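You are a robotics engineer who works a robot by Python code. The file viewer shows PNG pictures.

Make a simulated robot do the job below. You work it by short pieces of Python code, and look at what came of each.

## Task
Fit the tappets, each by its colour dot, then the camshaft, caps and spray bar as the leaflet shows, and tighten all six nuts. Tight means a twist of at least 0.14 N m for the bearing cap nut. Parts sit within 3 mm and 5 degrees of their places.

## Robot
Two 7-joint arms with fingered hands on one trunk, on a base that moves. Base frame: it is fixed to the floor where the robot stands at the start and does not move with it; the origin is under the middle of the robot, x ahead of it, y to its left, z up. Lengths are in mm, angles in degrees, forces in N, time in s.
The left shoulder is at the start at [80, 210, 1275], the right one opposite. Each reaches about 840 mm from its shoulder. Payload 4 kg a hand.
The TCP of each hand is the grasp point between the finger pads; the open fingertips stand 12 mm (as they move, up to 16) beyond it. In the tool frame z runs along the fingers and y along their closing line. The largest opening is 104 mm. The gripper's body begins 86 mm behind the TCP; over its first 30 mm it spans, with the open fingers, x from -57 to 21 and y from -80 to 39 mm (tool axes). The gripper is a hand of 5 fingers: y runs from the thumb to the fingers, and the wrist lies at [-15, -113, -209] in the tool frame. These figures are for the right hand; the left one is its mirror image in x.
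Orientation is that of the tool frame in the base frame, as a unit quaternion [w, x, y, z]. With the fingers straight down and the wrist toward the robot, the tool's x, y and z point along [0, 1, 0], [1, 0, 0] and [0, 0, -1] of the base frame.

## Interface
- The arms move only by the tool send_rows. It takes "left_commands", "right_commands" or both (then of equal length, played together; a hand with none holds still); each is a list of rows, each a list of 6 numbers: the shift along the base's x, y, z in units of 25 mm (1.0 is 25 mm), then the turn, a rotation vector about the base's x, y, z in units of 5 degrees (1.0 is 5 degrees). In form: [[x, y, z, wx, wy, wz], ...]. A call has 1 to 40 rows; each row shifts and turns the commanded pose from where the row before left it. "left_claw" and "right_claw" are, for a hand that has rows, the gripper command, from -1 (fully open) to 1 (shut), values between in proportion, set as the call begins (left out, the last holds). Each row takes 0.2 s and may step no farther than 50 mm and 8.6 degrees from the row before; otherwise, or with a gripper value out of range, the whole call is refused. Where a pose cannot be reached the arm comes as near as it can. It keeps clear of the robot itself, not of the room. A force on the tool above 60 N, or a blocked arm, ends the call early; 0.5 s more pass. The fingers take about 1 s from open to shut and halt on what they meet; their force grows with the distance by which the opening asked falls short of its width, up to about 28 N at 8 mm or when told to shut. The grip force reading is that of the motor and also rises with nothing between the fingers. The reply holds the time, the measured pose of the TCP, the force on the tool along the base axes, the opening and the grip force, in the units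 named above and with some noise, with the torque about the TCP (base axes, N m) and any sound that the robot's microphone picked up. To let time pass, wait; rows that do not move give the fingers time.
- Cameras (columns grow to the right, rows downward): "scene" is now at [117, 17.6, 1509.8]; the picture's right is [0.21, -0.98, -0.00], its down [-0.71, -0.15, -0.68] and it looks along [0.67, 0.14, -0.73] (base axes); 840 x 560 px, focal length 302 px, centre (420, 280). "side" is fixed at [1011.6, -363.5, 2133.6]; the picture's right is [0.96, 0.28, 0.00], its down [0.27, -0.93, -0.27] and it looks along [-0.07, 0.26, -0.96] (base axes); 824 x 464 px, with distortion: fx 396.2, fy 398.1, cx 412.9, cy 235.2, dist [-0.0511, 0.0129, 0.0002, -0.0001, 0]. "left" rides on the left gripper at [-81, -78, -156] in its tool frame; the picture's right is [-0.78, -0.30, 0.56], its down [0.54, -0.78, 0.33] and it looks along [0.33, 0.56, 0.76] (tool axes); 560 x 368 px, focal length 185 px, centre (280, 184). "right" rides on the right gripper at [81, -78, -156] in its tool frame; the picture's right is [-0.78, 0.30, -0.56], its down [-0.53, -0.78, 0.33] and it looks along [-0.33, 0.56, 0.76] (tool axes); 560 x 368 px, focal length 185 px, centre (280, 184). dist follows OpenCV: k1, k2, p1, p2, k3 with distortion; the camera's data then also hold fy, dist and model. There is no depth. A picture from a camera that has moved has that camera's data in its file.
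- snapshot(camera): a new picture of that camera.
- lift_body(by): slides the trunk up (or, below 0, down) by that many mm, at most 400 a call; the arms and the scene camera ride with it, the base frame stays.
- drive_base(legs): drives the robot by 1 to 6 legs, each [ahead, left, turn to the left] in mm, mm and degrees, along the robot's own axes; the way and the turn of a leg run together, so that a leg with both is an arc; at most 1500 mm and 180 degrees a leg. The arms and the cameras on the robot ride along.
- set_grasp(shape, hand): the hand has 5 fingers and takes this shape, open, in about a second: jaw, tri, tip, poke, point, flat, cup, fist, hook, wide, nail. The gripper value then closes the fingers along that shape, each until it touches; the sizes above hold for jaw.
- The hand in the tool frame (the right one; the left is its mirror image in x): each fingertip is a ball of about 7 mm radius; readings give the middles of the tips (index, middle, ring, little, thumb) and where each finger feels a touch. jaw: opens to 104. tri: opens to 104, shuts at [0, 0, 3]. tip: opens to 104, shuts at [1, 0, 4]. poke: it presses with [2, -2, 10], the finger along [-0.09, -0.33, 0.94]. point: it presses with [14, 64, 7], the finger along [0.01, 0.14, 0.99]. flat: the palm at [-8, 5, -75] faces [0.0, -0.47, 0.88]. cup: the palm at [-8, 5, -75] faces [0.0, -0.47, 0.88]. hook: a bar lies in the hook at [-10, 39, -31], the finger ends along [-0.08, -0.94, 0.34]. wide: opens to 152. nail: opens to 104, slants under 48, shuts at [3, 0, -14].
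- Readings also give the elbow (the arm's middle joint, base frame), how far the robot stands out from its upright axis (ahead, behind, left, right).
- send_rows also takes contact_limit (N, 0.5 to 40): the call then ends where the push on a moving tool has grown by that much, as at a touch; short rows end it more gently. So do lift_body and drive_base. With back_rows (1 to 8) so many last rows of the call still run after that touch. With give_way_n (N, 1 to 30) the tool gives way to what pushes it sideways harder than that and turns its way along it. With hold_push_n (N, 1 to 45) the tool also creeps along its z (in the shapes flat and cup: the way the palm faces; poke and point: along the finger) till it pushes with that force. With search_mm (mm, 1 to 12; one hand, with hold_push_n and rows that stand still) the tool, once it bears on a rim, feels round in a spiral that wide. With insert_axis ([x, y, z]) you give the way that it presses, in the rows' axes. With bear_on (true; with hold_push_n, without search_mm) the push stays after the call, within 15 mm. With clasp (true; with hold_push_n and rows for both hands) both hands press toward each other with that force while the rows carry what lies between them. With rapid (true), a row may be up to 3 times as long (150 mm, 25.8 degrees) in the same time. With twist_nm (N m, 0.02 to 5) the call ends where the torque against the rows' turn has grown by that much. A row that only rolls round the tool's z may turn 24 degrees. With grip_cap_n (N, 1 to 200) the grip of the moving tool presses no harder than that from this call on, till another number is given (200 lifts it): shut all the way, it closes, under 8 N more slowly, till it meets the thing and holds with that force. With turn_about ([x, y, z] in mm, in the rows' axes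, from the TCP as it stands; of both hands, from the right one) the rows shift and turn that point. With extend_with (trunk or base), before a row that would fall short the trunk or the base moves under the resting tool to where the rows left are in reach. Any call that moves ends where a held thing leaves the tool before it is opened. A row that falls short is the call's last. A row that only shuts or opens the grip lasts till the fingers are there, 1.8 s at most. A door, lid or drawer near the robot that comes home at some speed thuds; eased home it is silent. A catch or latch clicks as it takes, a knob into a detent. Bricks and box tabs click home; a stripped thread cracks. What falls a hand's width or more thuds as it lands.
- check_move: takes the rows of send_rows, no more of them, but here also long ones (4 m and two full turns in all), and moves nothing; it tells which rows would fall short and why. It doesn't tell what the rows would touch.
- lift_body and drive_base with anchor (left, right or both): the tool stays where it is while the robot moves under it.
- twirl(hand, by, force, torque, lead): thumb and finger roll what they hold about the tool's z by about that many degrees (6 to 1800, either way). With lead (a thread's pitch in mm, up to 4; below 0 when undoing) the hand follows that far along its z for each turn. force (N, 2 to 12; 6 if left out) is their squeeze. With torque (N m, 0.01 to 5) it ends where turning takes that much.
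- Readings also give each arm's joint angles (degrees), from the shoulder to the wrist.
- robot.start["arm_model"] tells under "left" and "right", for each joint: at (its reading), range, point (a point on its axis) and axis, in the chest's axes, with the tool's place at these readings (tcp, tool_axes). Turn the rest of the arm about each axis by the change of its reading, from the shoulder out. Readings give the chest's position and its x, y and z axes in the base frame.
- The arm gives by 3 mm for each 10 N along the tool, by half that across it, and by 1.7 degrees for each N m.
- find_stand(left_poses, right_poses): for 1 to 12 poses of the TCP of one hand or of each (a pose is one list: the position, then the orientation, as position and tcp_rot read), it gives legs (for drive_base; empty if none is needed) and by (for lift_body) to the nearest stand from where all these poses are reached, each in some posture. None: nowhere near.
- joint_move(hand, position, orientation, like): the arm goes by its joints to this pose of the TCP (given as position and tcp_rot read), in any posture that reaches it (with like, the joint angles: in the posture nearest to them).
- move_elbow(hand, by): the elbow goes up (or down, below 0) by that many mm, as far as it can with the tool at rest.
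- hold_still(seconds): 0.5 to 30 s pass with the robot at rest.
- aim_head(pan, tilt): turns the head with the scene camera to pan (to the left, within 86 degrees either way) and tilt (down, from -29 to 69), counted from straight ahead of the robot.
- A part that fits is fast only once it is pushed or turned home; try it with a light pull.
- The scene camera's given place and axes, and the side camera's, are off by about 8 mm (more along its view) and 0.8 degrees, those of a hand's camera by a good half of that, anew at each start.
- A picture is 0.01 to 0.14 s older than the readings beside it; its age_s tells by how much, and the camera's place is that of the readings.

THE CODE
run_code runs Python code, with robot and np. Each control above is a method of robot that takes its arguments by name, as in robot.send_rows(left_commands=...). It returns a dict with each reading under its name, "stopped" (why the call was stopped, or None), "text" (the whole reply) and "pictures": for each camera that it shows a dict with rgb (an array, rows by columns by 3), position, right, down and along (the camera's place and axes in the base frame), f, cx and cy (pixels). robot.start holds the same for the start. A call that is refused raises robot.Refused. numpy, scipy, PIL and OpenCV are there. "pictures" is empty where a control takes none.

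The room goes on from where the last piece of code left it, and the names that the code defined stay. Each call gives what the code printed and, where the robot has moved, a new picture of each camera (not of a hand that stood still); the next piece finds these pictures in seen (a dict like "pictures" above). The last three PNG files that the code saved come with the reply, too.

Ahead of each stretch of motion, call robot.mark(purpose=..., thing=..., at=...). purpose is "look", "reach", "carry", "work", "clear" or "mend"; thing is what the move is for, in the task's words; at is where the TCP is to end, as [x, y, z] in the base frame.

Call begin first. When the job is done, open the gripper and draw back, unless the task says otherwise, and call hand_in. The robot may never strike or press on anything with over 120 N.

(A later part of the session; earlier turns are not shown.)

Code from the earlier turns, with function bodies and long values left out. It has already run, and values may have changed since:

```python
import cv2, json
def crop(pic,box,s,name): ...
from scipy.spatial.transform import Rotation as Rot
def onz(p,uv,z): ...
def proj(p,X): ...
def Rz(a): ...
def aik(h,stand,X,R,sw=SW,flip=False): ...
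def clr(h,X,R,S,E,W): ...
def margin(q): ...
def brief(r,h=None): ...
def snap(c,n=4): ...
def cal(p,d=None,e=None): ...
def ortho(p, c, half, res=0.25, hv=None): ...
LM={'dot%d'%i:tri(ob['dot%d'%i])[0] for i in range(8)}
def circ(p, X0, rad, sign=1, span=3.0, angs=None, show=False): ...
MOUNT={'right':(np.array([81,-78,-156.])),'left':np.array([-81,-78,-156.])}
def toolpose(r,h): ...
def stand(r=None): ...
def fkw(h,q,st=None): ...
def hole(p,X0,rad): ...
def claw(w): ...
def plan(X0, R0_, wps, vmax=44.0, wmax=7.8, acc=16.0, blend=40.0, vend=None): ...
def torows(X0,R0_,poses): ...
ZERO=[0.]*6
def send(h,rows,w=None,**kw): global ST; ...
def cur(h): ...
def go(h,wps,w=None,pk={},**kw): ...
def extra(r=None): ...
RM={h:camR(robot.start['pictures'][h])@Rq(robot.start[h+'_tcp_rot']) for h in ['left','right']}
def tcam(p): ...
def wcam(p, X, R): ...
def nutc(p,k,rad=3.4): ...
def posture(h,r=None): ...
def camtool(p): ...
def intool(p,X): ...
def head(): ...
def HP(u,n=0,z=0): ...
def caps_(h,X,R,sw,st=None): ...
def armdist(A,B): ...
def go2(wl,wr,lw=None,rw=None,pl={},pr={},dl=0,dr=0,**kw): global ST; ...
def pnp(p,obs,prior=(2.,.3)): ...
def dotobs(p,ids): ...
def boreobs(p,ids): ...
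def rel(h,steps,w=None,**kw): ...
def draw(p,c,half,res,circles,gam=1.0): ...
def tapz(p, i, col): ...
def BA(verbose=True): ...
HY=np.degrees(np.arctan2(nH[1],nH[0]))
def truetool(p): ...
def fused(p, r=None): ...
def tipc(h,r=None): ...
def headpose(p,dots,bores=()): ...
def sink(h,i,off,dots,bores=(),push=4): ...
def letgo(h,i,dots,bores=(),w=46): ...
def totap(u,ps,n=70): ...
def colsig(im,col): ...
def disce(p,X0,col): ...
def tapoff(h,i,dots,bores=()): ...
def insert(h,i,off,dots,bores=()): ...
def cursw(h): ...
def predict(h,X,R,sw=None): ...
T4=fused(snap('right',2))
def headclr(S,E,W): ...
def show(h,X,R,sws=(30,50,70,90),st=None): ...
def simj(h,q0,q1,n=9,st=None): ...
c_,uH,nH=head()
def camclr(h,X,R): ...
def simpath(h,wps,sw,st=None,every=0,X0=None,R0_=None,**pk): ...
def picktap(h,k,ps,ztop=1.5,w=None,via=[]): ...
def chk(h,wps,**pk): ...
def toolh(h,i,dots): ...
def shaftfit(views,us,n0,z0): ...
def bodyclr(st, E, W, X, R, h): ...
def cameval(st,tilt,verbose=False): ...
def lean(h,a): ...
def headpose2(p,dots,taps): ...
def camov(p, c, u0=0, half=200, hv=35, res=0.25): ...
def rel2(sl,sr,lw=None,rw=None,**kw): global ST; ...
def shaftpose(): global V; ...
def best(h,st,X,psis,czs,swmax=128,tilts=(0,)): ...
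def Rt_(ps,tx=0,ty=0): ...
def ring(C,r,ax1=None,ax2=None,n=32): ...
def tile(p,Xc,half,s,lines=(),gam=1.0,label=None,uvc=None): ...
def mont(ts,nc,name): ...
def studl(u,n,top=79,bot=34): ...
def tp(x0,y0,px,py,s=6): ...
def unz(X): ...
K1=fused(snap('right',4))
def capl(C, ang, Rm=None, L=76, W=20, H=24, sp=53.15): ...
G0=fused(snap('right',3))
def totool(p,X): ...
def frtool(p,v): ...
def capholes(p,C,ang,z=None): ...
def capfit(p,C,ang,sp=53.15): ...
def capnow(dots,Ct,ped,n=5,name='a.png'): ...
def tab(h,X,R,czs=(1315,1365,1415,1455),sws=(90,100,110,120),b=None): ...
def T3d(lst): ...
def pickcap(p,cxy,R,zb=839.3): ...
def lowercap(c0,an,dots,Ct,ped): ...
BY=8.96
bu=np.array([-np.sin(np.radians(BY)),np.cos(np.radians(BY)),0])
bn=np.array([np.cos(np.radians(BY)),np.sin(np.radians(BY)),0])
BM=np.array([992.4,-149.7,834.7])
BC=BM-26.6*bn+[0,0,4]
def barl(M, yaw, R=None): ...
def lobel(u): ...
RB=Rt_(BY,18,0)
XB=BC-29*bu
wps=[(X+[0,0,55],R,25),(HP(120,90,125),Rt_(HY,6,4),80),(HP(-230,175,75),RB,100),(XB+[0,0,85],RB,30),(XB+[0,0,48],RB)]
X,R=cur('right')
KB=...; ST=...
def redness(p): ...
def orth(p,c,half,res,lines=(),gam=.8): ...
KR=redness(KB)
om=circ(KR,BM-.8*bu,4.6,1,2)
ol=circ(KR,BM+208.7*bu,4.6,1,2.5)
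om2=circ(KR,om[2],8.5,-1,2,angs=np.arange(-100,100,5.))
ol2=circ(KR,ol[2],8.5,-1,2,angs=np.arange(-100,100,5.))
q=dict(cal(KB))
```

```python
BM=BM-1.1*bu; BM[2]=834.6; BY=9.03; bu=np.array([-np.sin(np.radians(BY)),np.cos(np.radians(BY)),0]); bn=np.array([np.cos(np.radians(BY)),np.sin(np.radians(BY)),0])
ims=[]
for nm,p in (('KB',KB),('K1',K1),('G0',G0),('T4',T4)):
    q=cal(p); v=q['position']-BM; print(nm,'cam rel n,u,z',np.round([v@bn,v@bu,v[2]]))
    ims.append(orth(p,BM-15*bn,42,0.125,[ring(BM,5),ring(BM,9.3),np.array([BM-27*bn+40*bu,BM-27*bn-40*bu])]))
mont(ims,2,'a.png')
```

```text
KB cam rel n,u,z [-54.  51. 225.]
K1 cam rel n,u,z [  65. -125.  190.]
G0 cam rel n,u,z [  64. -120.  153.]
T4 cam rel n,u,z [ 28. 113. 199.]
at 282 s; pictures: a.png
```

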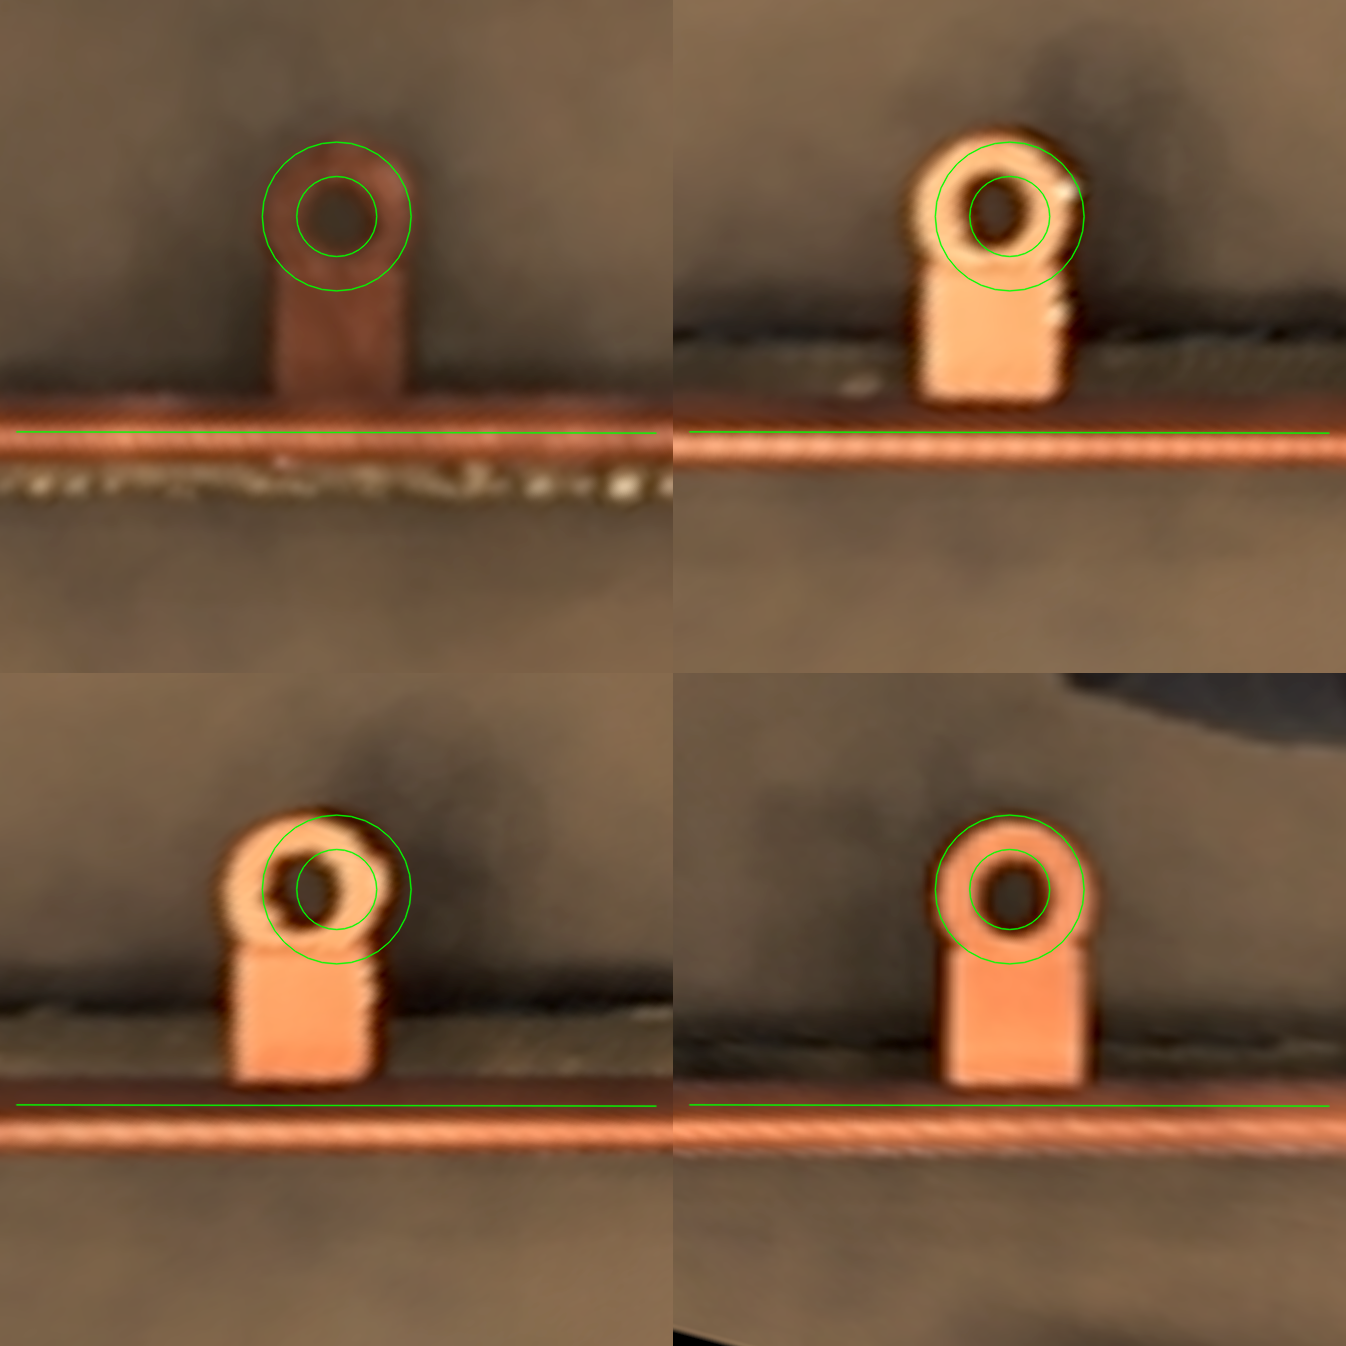

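```python
BC=BM-27.3*bn+[0,0,1.5]
def rl(z,hw=6): return [np.array([BC+s*hw*bn+[0,0,z-BC[2]]+t*bu for t in (-197,197)]) for s in (-1,1)]
mont([tile(KB,BC+190*bu-[0,0,10],32,10,[],.7),tile(KB,BC+190*bu-[0,0,10],32,10,rl(821)+[(l,(255,0,255)) for l in rl(827)],.7),tile(G0,BC-45*bu-[0,0,8],32,10,[],.5),tile(G0,BC-45*bu-[0,0,8],32,10,rl(821)+[(l,(255,0,255)) for l in rl(827)],.5)],2,'a.png')
```

```text
at 282 s; pictures: a.png
```

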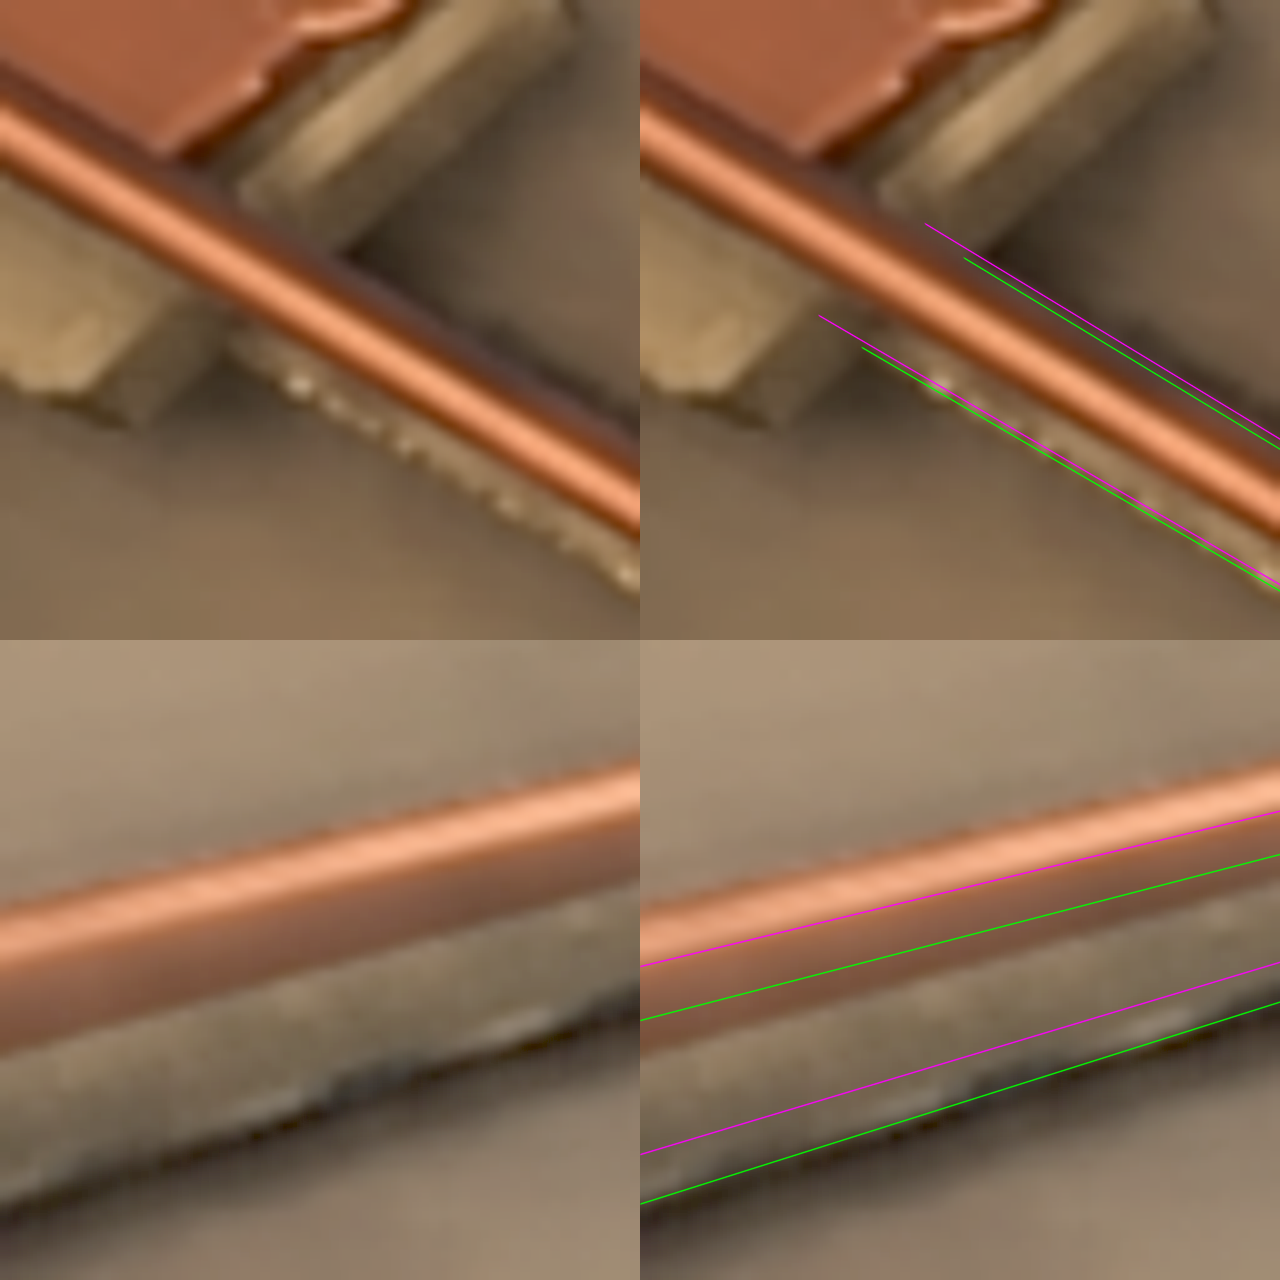

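```python
RB=Rt_(BY,15,0); Xg=BC-28*bu-RB@np.array([0,0,3.5]); Xn,Rn=truetool(KB); d=Xg-Xn
dr=np.degrees(Rot.from_matrix(RB@Rn.T).as_rotvec()); print(np.round(d,1),np.round(dr,2),predict('right',Xg,RB))
rel('right',[[d[0]*.3,d[1]*.3,d[2]*.12,*(dr*.3)],[d[0]*.45,d[1]*.45,d[2]*.25,*(dr*.45)],[d[0]*.25,d[1]*.25,d[2]*.3,*(dr*.25)],[0,0,d[2]*.22],[0,0,d[2]*.11]],w=21); brief(ST,'right'); print(ST['right_fingertips'],ST.get('right_touch'))
GB0=fused(snap('right',4)); print('pipe in tool',np.round(totool(GB0,BC-28*bu),1))
def barl(M,yaw,R=None):
    R=Rz(yaw) if R is None else R; n_,u_,z_=R.T; M=np.array(M); C=M-27.3*n_+1.5*z_
    return [ring(M+k*208.6*u_,5,u_,n_) for k in (-1,0,1)]+[(np.array([C-217*u_,C+217*u_]),(255,0,255))]+[(ring(C+k*100*u_+15*z_,7,u_,n_),(0,255,255)) for k in (-1,1)]
mont([tile(GB0,BC-10*bu,48,7,barl(BM,BY),.8),tile(GB0,BC+190*bu+12*bn,48,7,barl(BM,BY),.8)],2,'a.png')
```

```text
[ -1.1   1.7 -48.5] [ 0.31 -3.11 -0.19] (37, 71, [79, 62, -138, 87, 25, -35, 70])
right [970.1, -182.5, 839.9] psi 8.8 z [-0.257, -0.041, -0.966] F [0.2, 0.1, 0.1] w 26.9 gf 9.6 q [81, 59, -136, 87, 25, -37, 65] elbow [792, -405, 1254]
t 283.7 stopped None base [523.1, -3.2, 21.5] cz 1397.7
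[[7.7, 19.9, 4.1], [-9.6, 19.1, 3.5], [-25.5, -6.6, -57.2], [-35.8, -8.1, -63.1], [0.3, -16.1, 1.7]] None
pipe in tool [-1.1  0.6  3.5]
at 284 s; pictures: scene, right, side, a.png
```

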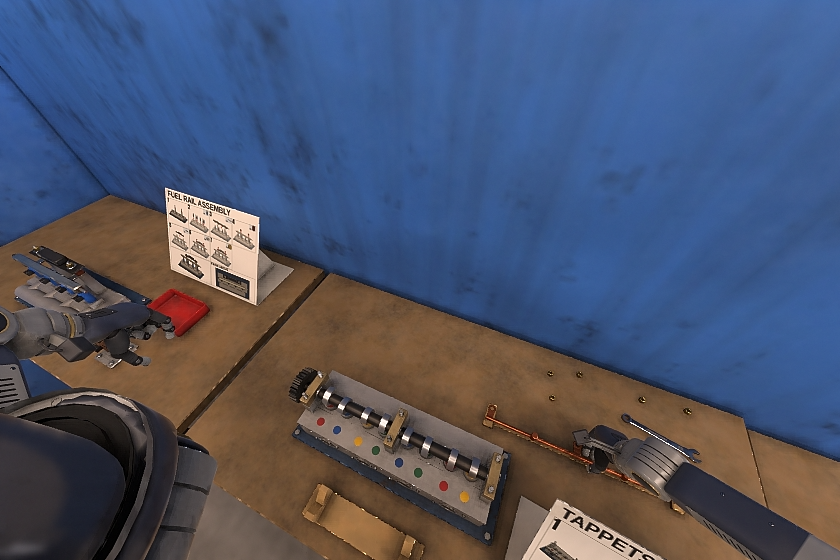

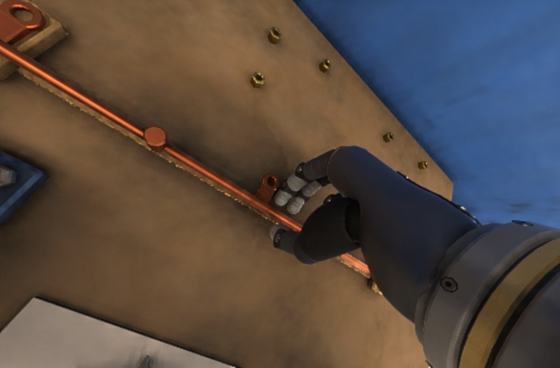

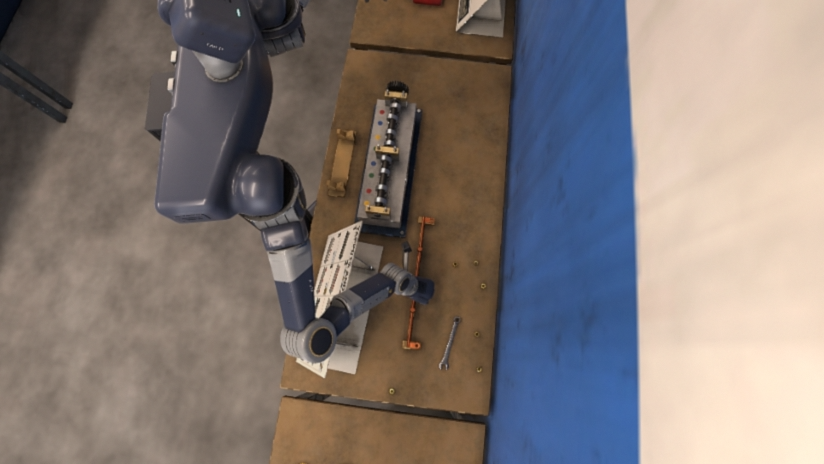

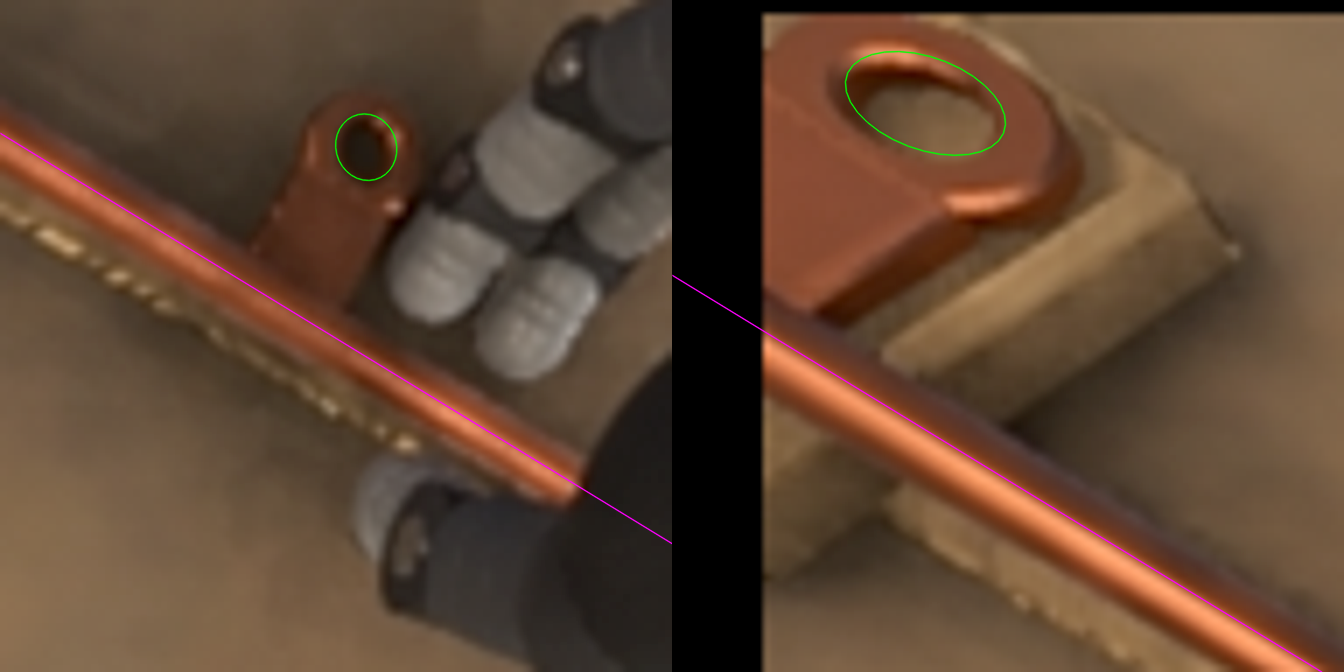

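```python
send('right',[ZERO],w=0,grip_cap_n=26); brief(ST,'right'); print(ST['right_fingertips'],ST.get('right_touch'),ST['right_wrist_torque'])
GB1=fused(snap('right',4))
mont([tile(GB1,BC-10*bu,48,7,barl(BM,BY),.8),tile(GB1,BC+190*bu+12*bn,48,7,barl(BM,BY),.8)],2,'a.png')
```

```text
right [970.4, -180.9, 842.0] psi 8.9 z [-0.256, -0.04, -0.966] F [0.9, -0.1, 5.8] w 9.2 gf 26.2 q [81, 59, -136, 87, 25, -37, 65] elbow [792, -408, 1257]
t 285.3 stopped None base [523.1, -3.2, 21.5] cz 1397.8
[[7.6, 8.3, 2.2], [-12.0, 7.9, 3.4], [-25.4, -6.7, -61.6], [-35.2, -7.6, -67.1], [-0.5, -6.9, 0.8]] [[8.1, 3.7, 2.6], [-10.5, 4.2, 3.8], None, None, [-0.3, -2.8, 2.9]] [0.02, 0.05, 0.07]
at 285 s; pictures: scene, right, side, a.png
```

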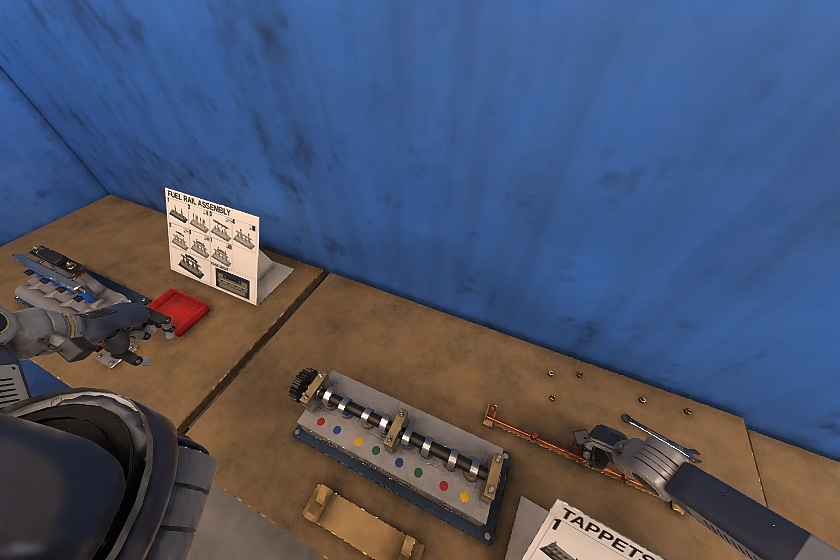

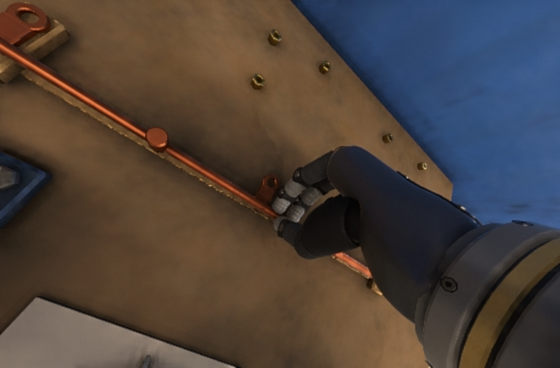

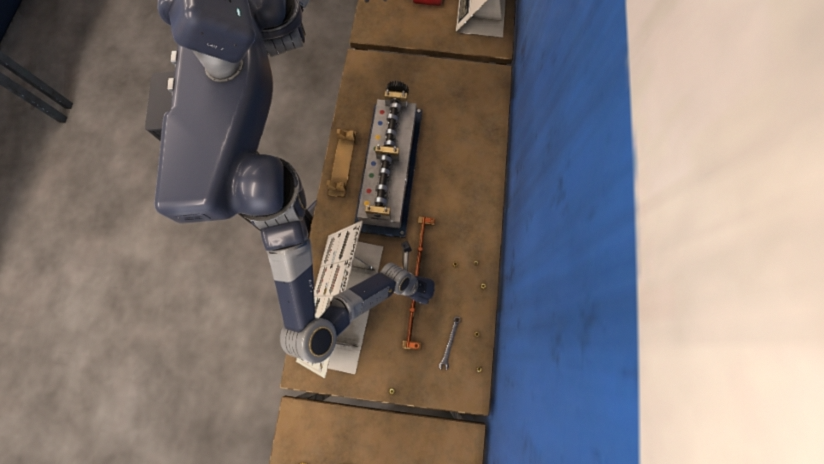

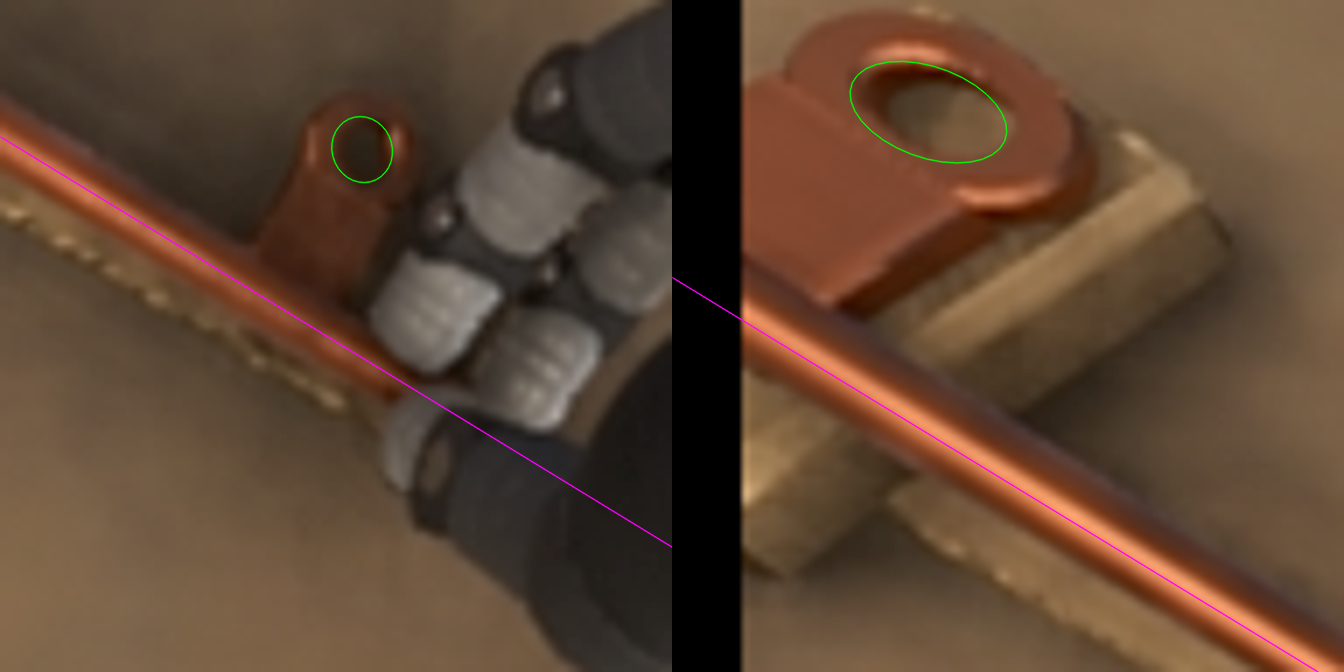

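```python
robot.mark(purpose='carry',thing='spray bar',at=[float(v) for v in HP(-28,0,67)])
rel('right',[[0,0,4],[0,0,7],[0,0,7]]); brief(ST,'right'); print(ST['right_fingertips'],ST.get('right_touch'),ST['right_wrist_torque'])
GB2=fused(snap('right',4)); SB2=snap('scene',3)
dX=truetool(GB2)[0]-truetool(GB1)[0]; print(dX)
mont([tile(GB2,BC+dX-10*bu,48,7,barl(BM+dX,BY),.8),tile(GB2,BC+dX+190*bu+12*bn,48,7,barl(BM+dX,BY),.8)],2,'a.png')
crop(SB2,(470,385,720,530),5,'b.png')
```

```text
right [969.8, -180.7, 852.8] psi 8.8 z [-0.257, -0.041, -0.966] F [0.5, -0.2, -0.2] w 0.1 gf 17.4 q [82, 61, -136, 90, 26, -38, 66] elbow [797, -410, 1264]
t 286.5 stopped stopped in row 3 (right hand): the held thing left the tool; the commanded pose is now the measured one base [523.1, -3.2, 21.5] cz 1397.9
[[9.5, 6.4, 4.9], [-8.0, 4.0, 3.8], [-24.6, -7.4, -56.3], [-36.4, -7.2, -61.9], [0.2, -4.5, 2.5]] None [0.04, 0.01, 0.03]
[-1.25085701  0.28300895 11.59066048]
at 287 s; pictures: scene, right, side, a.png, b.png
```

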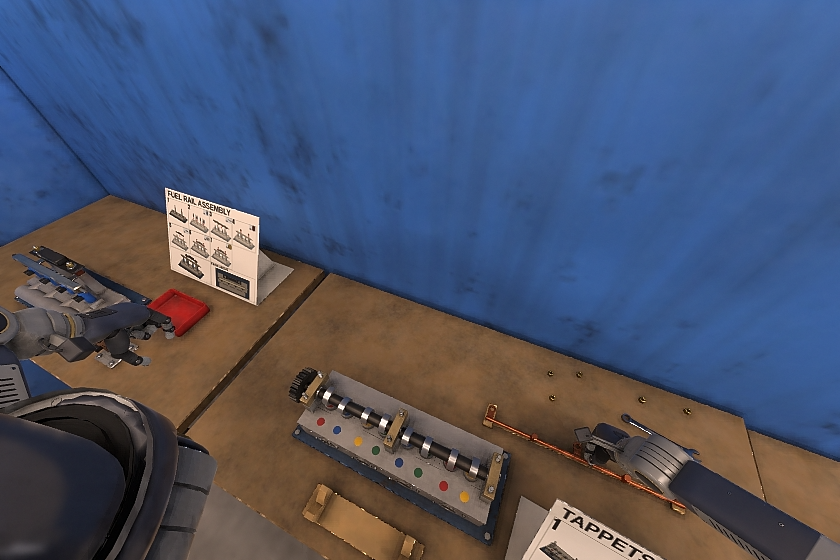

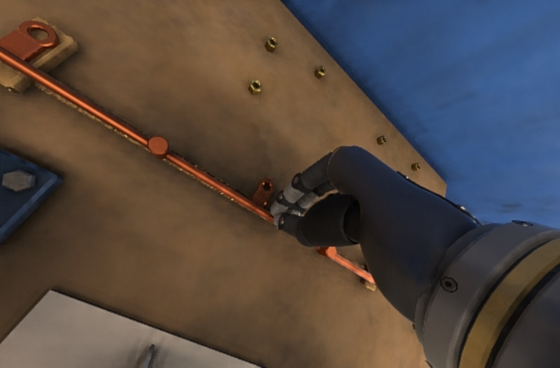

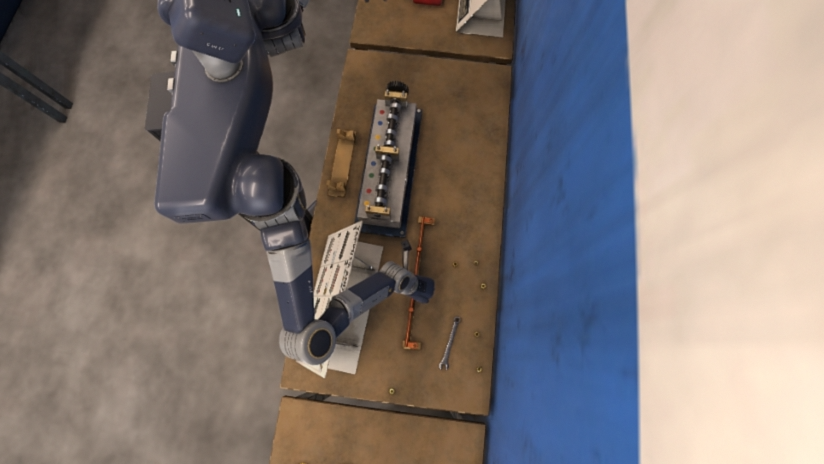

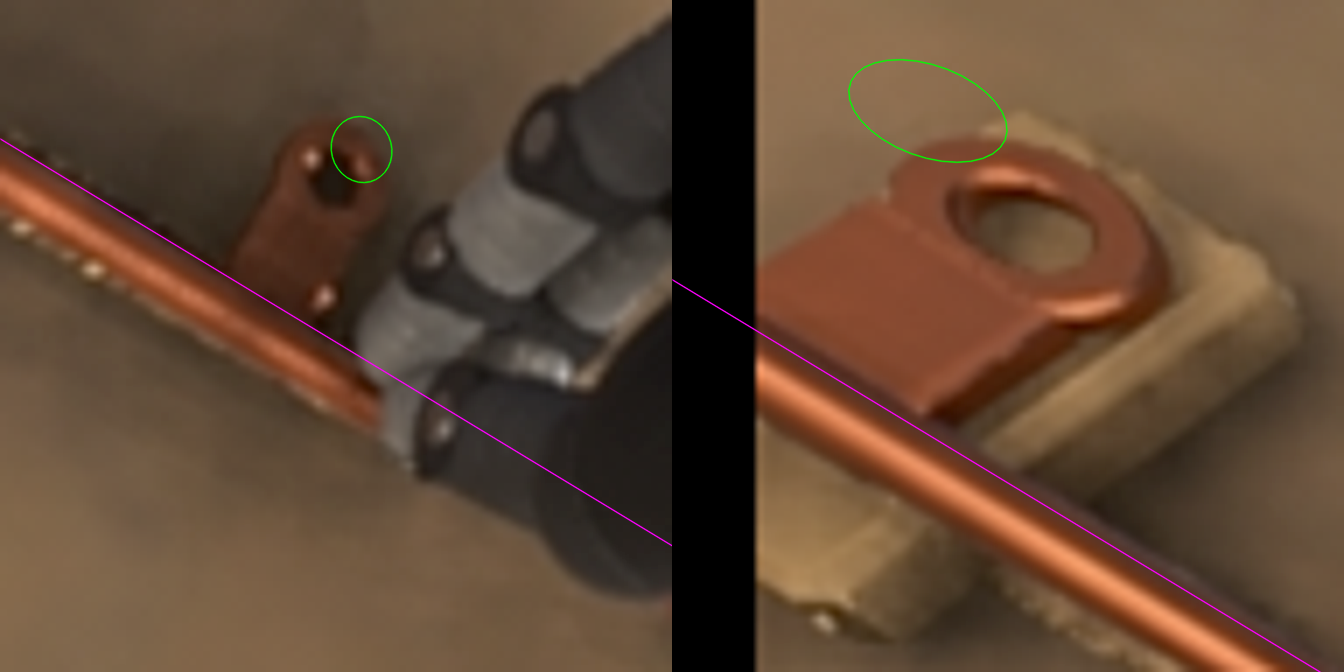

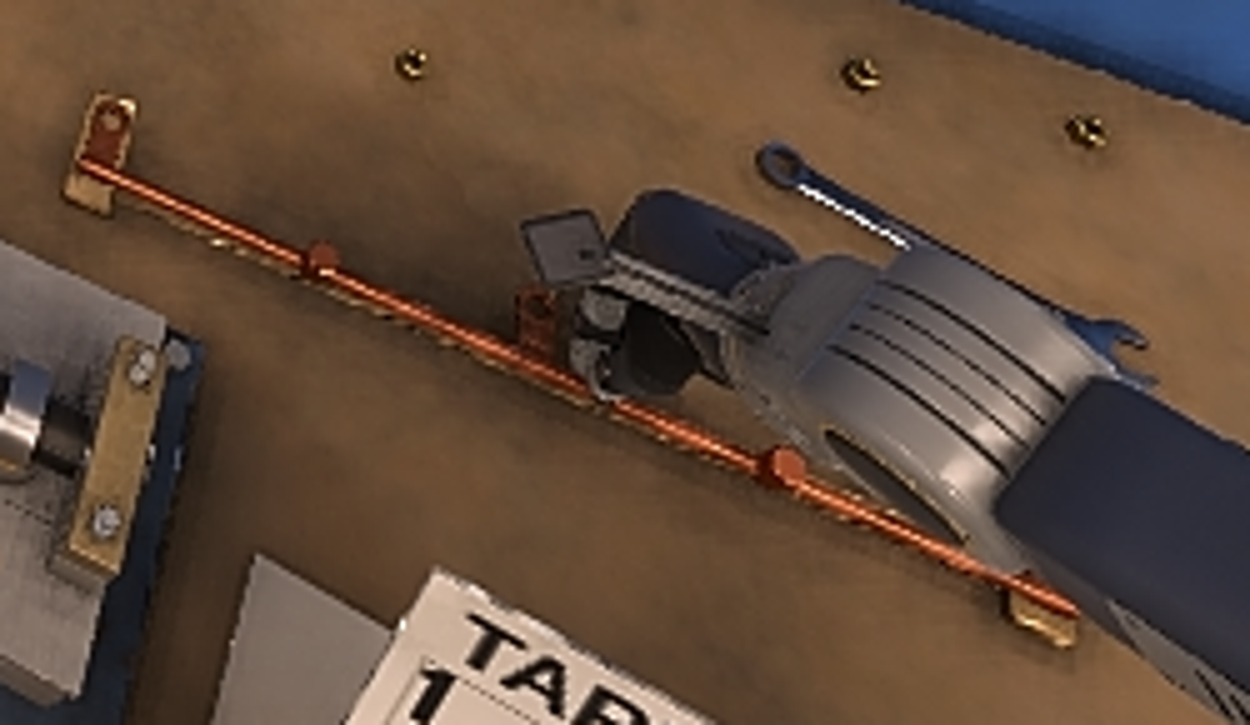

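```python
bx,by,hd,cz=stand()
def knobtop(p,X0):
    return circ(p,X0,7,-1,1.8)
ims=[]
for nm,p,k in (('KB',KB,1),('GB0',GB0,1),('K1',K1,1),('K1',K1,-1),('T4',T4,-1),('GB2',GB2,1),('GB2',GB2,-1),('GB2',GB2,0),('GB2',GB2,2.086)):
    c_=BC+k*100*bu+[0,0,15] if abs(k)==1 else BM+k*100*bu-10*bn
    q=cal(p); v=q['position']-c_; print(nm,k,np.round([v@bn,v@bu,v[2]]))
    ims.append(orth(p,c_,28,0.125,barl(BM,BY)))
mont(ims,3,'a.png')
KRt=BC-100*bu+[0,0,12]; KLt=BC+100*bu+[0,0,12]
for ps,tx in [(9,15),(35,0),(35,10),(55,0),(55,8)]:
    print('R',ps,tx); tab('right',KRt,Rt_(ps,tx,0),czs=(1397,)); tab('right',HP(-100,0,76),Rt_(ps,tx,0),czs=(1397,))
for ps,tx in [(-15,0),(-40,0),(-40,8),(-15,10)]:
    print('L',ps,tx); tab('left',KLt,Rt_(ps,tx,0),czs=(1397,),sws=(40,55,70,90)); tab('left',HP(100,0,76),Rt_(ps,tx,0),czs=(1397,),sws=(40,55,70,90))
```

```text
KB 1 [-27. -49. 208.]
GB0 1 [-37. -45. 158.]
K1 1 [  92. -225.  173.]
K1 -1 [ 92. -25. 173.]
T4 -1 [ 55. 213. 182.]
GB2 1 [-37. -44. 171.]
GB2 -1 [-37. 156. 171.]
GB2 0 [-54.  56. 187.]
GB2 2.086 [ -54. -152.  187.]
R 9 15
   1397 q4 84 hand 74 [(90, 9, 9, -36), (100, 23, 14, -32), (110, 36, 10, -28), (120, 47, 4, -24)]
   1397 q4 108 hand 122 [(90, 132, 27, -85), (100, 145, 23, -79), (110, 155, 18, -73), (120, 160, 12, -66)]
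R 35 0
   1397 q4 79 hand 43 [(90, -29, -3, -21), (100, -20, 2, -14), (110, -10, 7, -8), (120, 0, 4, -2)]
   1397 q4 115 hand 103 [(90, 97, 16, -86), (100, 109, 13, -83), (110, 117, 9, -80), (120, 122, 5, -76)]
R 35 10
   1397 q4 80 hand 71 [(90, 0, 6, -29), (100, 13, 10, -23), (110, 25, 11, -17), (120, 37, 5, -11)]
   1397 q4 113 hand 112 [(90, 112, 22, -78), (100, 123, 18, -74), (110, 131, 14, -69), (120, 134, 9, -64)]
R 55 0
   1397 q4 72 hand 56 [(90, -15, 3, -35), (100, -3, 7, -29), (110, 9, 11, -24), (120, 20, 7, -21)]
   1397 q4 118 hand 83 [(90, 79, 13, -70), (100, 86, 10, -69), (110, 91, 7, -68), (120, 93, 3, -66)]
R 55 8
   1397 q4 75 hand 65 [(90, 6, 8, -36), (100, 19, 12, -30), (110, 32, 13, -24), (120, 44, 7, -18)]
   1397 q4 115 hand 100 [(90, 98, 20, -68), (100, 106, 16, -64), (110, 110, 12, -61), (120, 111, 7, -57)]
L -15 0
   1397 q4 51 hand 44 [(40, 42, 49, -44), (55, 42, 49, -44), (70, 42, 49, -43), (90, 42, 37, -40)]
   1397 q4 119 hand 328 [(40, 412, -26, -60), (55, 412, -12, -51), (70, 412, -1, -42), (90, 412, 12, -31)]
L -40 0
   1397 q4 50 hand 45 [(40, 90, 48, -34), (55, 90, 48, -31), (70, 90, 48, -27), (90, 90, 37, -22)]
   1397 q4 111 hand 362 [(40, 442, -11, -75), (55, 442, -2, -64), (70, 442, 6, -52), (90, 442, 16, -36)]
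L -40 8
   1397 q4 44 hand 54 [(40, 88, 42, -42), (55, 89, 42, -39), (70, 89, 42, -35), (90, 89, 41, -29)]
   1397 q4 113 hand 353 [(40, 421, -2, -78), (55, 421, 7, -68), (70, 421, 14, -57), (90, 421, 22, -42)]
L -15 10
   1397 q4 44 hand 61 [(40, 57, 42, -50), (55, 59, 42, -48), (70, 59, 42, -45), (90, 59, 42, -41)]
   1397 q4 118 hand 313 [(40, 396, -8, -71), (55, 396, 3, -63), (70, 396, 13, -55), (90, 396, 17, -43)]
at 287 s; pictures: a.png
```

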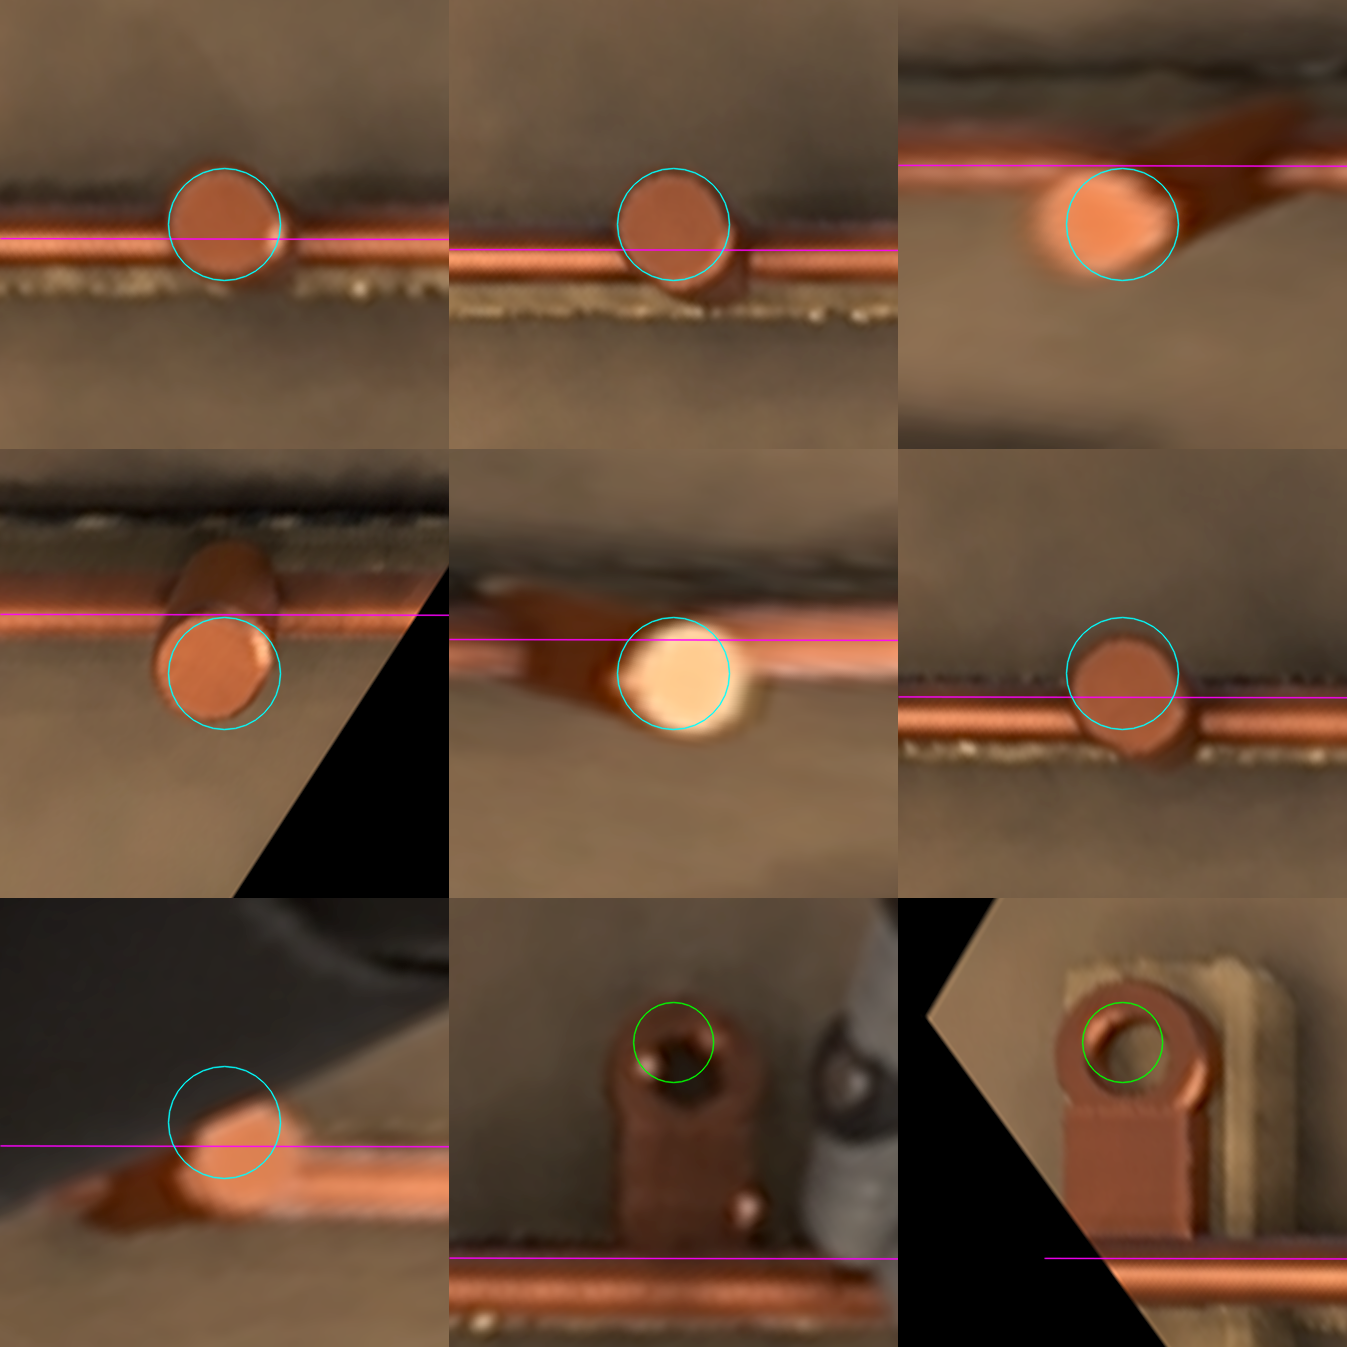

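```python
BM=BM-1.0*bu-3.0*bn; BY=8.6; bu=np.array([-np.sin(np.radians(BY)),np.cos(np.radians(BY)),0]); bn=np.array([np.cos(np.radians(BY)),np.sin(np.radians(BY)),0]); BC=BM-27.3*bn+[0,0,1.5]
KRt=BC-100*bu+[0,0,12.5]; KLt=BC+100*bu+[0,0,12.5]; print(KRt,KLt,cursw('right'),cursw('left'))
def ev(h,X,R,sw,st=None):
    o=aik(h,st or stand(),np.array(X,float),R,[sw])
    if o is None: return None
    q,S,E,W=o; ca,ch=clr(h,np.array(X,float),R,S,E,W); return round(ca[0]),round(ch),round(margin(q[0])),round(headclr(S,E[0],W)),round(camclr(h,np.array(X,float),R)),np.round(q[0]).astype(int).tolist()
for ps in (35,50):
    for ty in (8,14,20):
        print('R',ps,ty,ev('right',KRt,Rt_(ps,0,ty),102),ev('right',HP(-100,0,76),Rt_(ps,0,ty),95))
for ps in (-20,-36):
    for ty in (0,-8,-15):
        for sw in (45,70):
            print('L',ps,ty,sw,ev('left',KLt,Rt_(ps,0,ty),sw),ev('left',HP(100,0,76),Rt_(ps,0,ty),sw))
```

```text
[ 977.72593723 -255.20299111  848.6       ] [947.81886854 -57.4517149  848.6       ] 99.66746556498734 34.70876125272804
R 35 8 (-15, 54, 4, 317, 236, [103, 59, -131, 74, 117, -22, -64]) (84, 82, 11, 148, 176, [8, 70, -136, 117, 9, -78, 131])
R 35 14 (-11, 66, 6, 335, 254, [101, 58, -129, 68, 126, -30, -70]) (69, 66, 8, 139, 184, [14, 69, -139, 118, 2, -72, 133])
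R 35 20 (-11, 73, 8, 353, 272, [99, 57, -126, 62, 132, -38, -73]) (53, 49, 5, 130, 181, [21, 68, -142, 118, -6, -65, 136])
R 50 8 (2, 62, 9, 338, 263, [98, 59, -127, 67, 124, -34, -81]) (70, 68, 10, 142, 183, [18, 70, -137, 118, 3, -64, 113])
R 50 14 (8, 71, 13, 354, 278, [94, 58, -125, 61, 128, -42, -82]) (56, 53, 8, 135, 177, [26, 69, -139, 118, -1, -55, 114])
R 50 20 (13, 81, 16, 368, 294, [91, 57, -122, 54, 132, -50, -82]) (42, 37, 7, 128, 171, [33, 68, -140, 117, -6, -46, 114])
L -20 0 45 (49, 49, 50, 16, 87, [-23, 35, -70, 52, 5, -42, 52]) (419, 339, -19, 157, 167, [126, 38, -129, 117, 49, -60, -37])
L -20 0 70 (49, 49, 50, 16, 87, [-21, 46, -94, 52, 15, -40, 68]) (419, 339, 0, 157, 167, [107, 54, -129, 117, 52, -43, -19])
L -20 -8 45 (77, 52, 51, 18, 71, [-18, 34, -71, 53, 14, -35, 46]) (441, 358, -14, 146, 178, [121, 36, -121, 113, 59, -66, -38])
L -20 -8 70 (77, 52, 51, 18, 71, [-16, 45, -95, 53, 20, -32, 65]) (441, 358, 1, 146, 178, [106, 54, -124, 113, 66, -48, -27])
L -20 -15 45 (102, 58, 50, 25, 60, [-14, 34, -71, 52, 25, -29, 38]) (446, 376, -10, 136, 185, [117, 35, -115, 108, 66, -71, -39])
L -20 -15 70 (102, 58, 50, 25, 60, [-12, 44, -95, 52, 28, -24, 60]) (446, 376, 3, 136, 185, [104, 53, -120, 108, 77, -52, -32])
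L -36 0 45 (80, 43, 49, 26, 55, [-19, 35, -69, 51, 21, -34, 22]) (438, 361, -11, 149, 182, [118, 36, -119, 112, 60, -69, -54])
L -36 0 70 (80, 43, 49, 26, 55, [-17, 46, -94, 51, 28, -30, 41]) (438, 361, 4, 149, 182, [103, 54, -123, 112, 69, -50, -44])
L -36 -8 45 (109, 53, 47, 39, 46, [-17, 36, -68, 49, 38, -31, 9]) (446, 371, -3, 140, 179, [110, 35, -111, 107, 66, -75, -52])
L -36 -8 70 (109, 53, 47, 39, 46, [-14, 46, -93, 49, 46, -24, 26]) (446, 371, 9, 140, 179, [98, 53, -117, 107, 79, -56, -45])
L -36 -15 45 (134, 67, 44, 54, 43, [-16, 36, -66, 46, 55, -30, -5]) (446, 379, 4, 133, 173, [103, 35, -104, 102, 71, -80, -51])
L -36 -15 70 (134, 67, 44, 54, 43, [-13, 45, -91, 46, 69, -21, 5]) (446, 379, 13, 133, 173, [94, 53, -113, 102, 86, -61, -47])
at 287 s; pictures: none, as the robot has not moved
```

```python
def vcam(h,X,R):
    Rc=RM[h]@R.T; return dict(cam=h,position=np.array(X)+R@MOUNT[h],right=Rc[0],down=Rc[1],along=Rc[2],f=185.,cx=GB2['cx'],cy=GB2['cy'],rgb=GB2['rgb'])
def body(h,X,R):
    m=-1 if h=='left' else 1; T=lambda v: np.array(X)+R@np.array([v[0]*m,v[1],v[2]])
    return [(T([85,-85,-168]),32),(T([-15,-113,-209]),52),(T([-15,-65,-150]),50),(T([-15,-10,-90]),45),(T([-15,30,-50]),35)]
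def gap(Xl,Rl,Xr,Rr): return round(min(np.linalg.norm(a-b)-r1-r2 for a,r1 in body('left',Xl,Rl) for b,r2 in body('right',Xr,Rr)))
pts={'holeM':HP(0,26.4,82),'holeL':HP(208.7,26.4,82),'holeR':HP(-208.7,26.4,82),**{'d%d'%i:LM['dot%d'%i] for i in range(8)}}
for (pr,txr,tyr),(pl_,txl,tyl) in [((50,4,14),(-36,0,-15)),((40,6,10),(-30,0,-12))]:
    RR=Rt_(pr,txr,tyr); RL=Rt_(pl_,txl,tyl)
    print('gap',gap(KLt,RL,KRt,RR))
    for sw in (105,118): print(' R',sw,ev('right',KRt,RR,sw),ev('right',HP(-100,0,76),RR,sw-8))
    print(' L',ev('left',KLt,RL,60),ev('left',HP(100,0,76),RL,65))
    for h,u,R_ in (('right',-100,RR),('left',100,RL)):
        v=vcam(h,HP(u,-1,96),R_); print('  ',h,unz(v['position']),{k:np.round(proj(v,x)[0]).astype(int).tolist() for k,x in pts.items()})
print(np.round(proj(vcam('right',*cur('right')),BM)),np.round(proj(GB2,BM)))
```

```text
gap 127
 R 105 (23, 76, 15, 349, 272, [92, 60, -127, 63, 126, -40, -75]) (67, 62, 11, 141, 183, [24, 71, -136, 117, 7, -53, 111])
 R 118 (39, 76, 11, 349, 272, [87, 65, -136, 63, 143, -35, -83]) (68, 62, 6, 141, 183, [15, 79, -141, 117, 5, -52, 125])
 L (134, 67, 44, 54, 43, [-13, 42, -82, 46, 64, -25, 1]) (446, 379, 11, 133, 173, [96, 49, -111, 102, 83, -65, -47])
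   right [-112.2   -77.56  271.99] {'holeM': [257, 141], 'holeL': [197, 31], 'holeR': [346, 306], 'd0': [163, 97], 'd1': [172, 117], 'd2': [184, 145], 'd3': [194, 169], 'd4': [208, 202], 'd5': [220, 230], 'd6': [237, 269], 'd7': [251, 302]}
   left [128.58 -82.86 267.65] {'holeM': [299, 146], 'holeL': [215, 314], 'holeR': [347, 47], 'd0': [314, 309], 'd1': [326, 273], 'd2': [340, 232], 'd3': [350, 204], 'd4': [361, 171], 'd5': [369, 149], 'd6': [378, 123], 'd7': [384, 104]}
gap 133
 R 105 (14, 73, 11, 324, 243, [96, 61, -130, 71, 114, -28, -57]) (86, 81, 13, 151, 180, [14, 72, -134, 117, 14, -66, 121])
 R 118 (30, 73, 9, 324, 243, [90, 67, -138, 71, 134, -21, -67]) (92, 81, 8, 151, 180, [6, 80, -139, 117, 16, -63, 133])
 L (112, 57, 48, 37, 51, [-13, 41, -84, 50, 41, -26, 27]) (446, 376, 5, 137, 181, [102, 50, -116, 106, 77, -59, -41])
   right [-85.58 -79.56 270.93] {'holeM': [244, 138], 'holeL': [154, 7], 'holeR': [347, 288], 'd0': [125, 91], 'd1': [141, 115], 'd2': [161, 146], 'd3': [178, 172], 'd4': [199, 205], 'd5': [217, 232], 'd6': [239, 267], 'd7': [258, 296]}
   left [112.94 -91.04 265.43] {'holeM': [306, 143], 'holeL': [214, 304], 'holeR': [369, 35], 'd0': [310, 307], 'd1': [326, 273], 'd2': [344, 234], 'd3': [357, 206], 'd4': [373, 172], 'd5': [384, 149], 'd6': [397, 120], 'd7': [406, 100]}
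[[263. 187.]] [[264. 187.]]
at 287 s; pictures: none, as the robot has not moved
```

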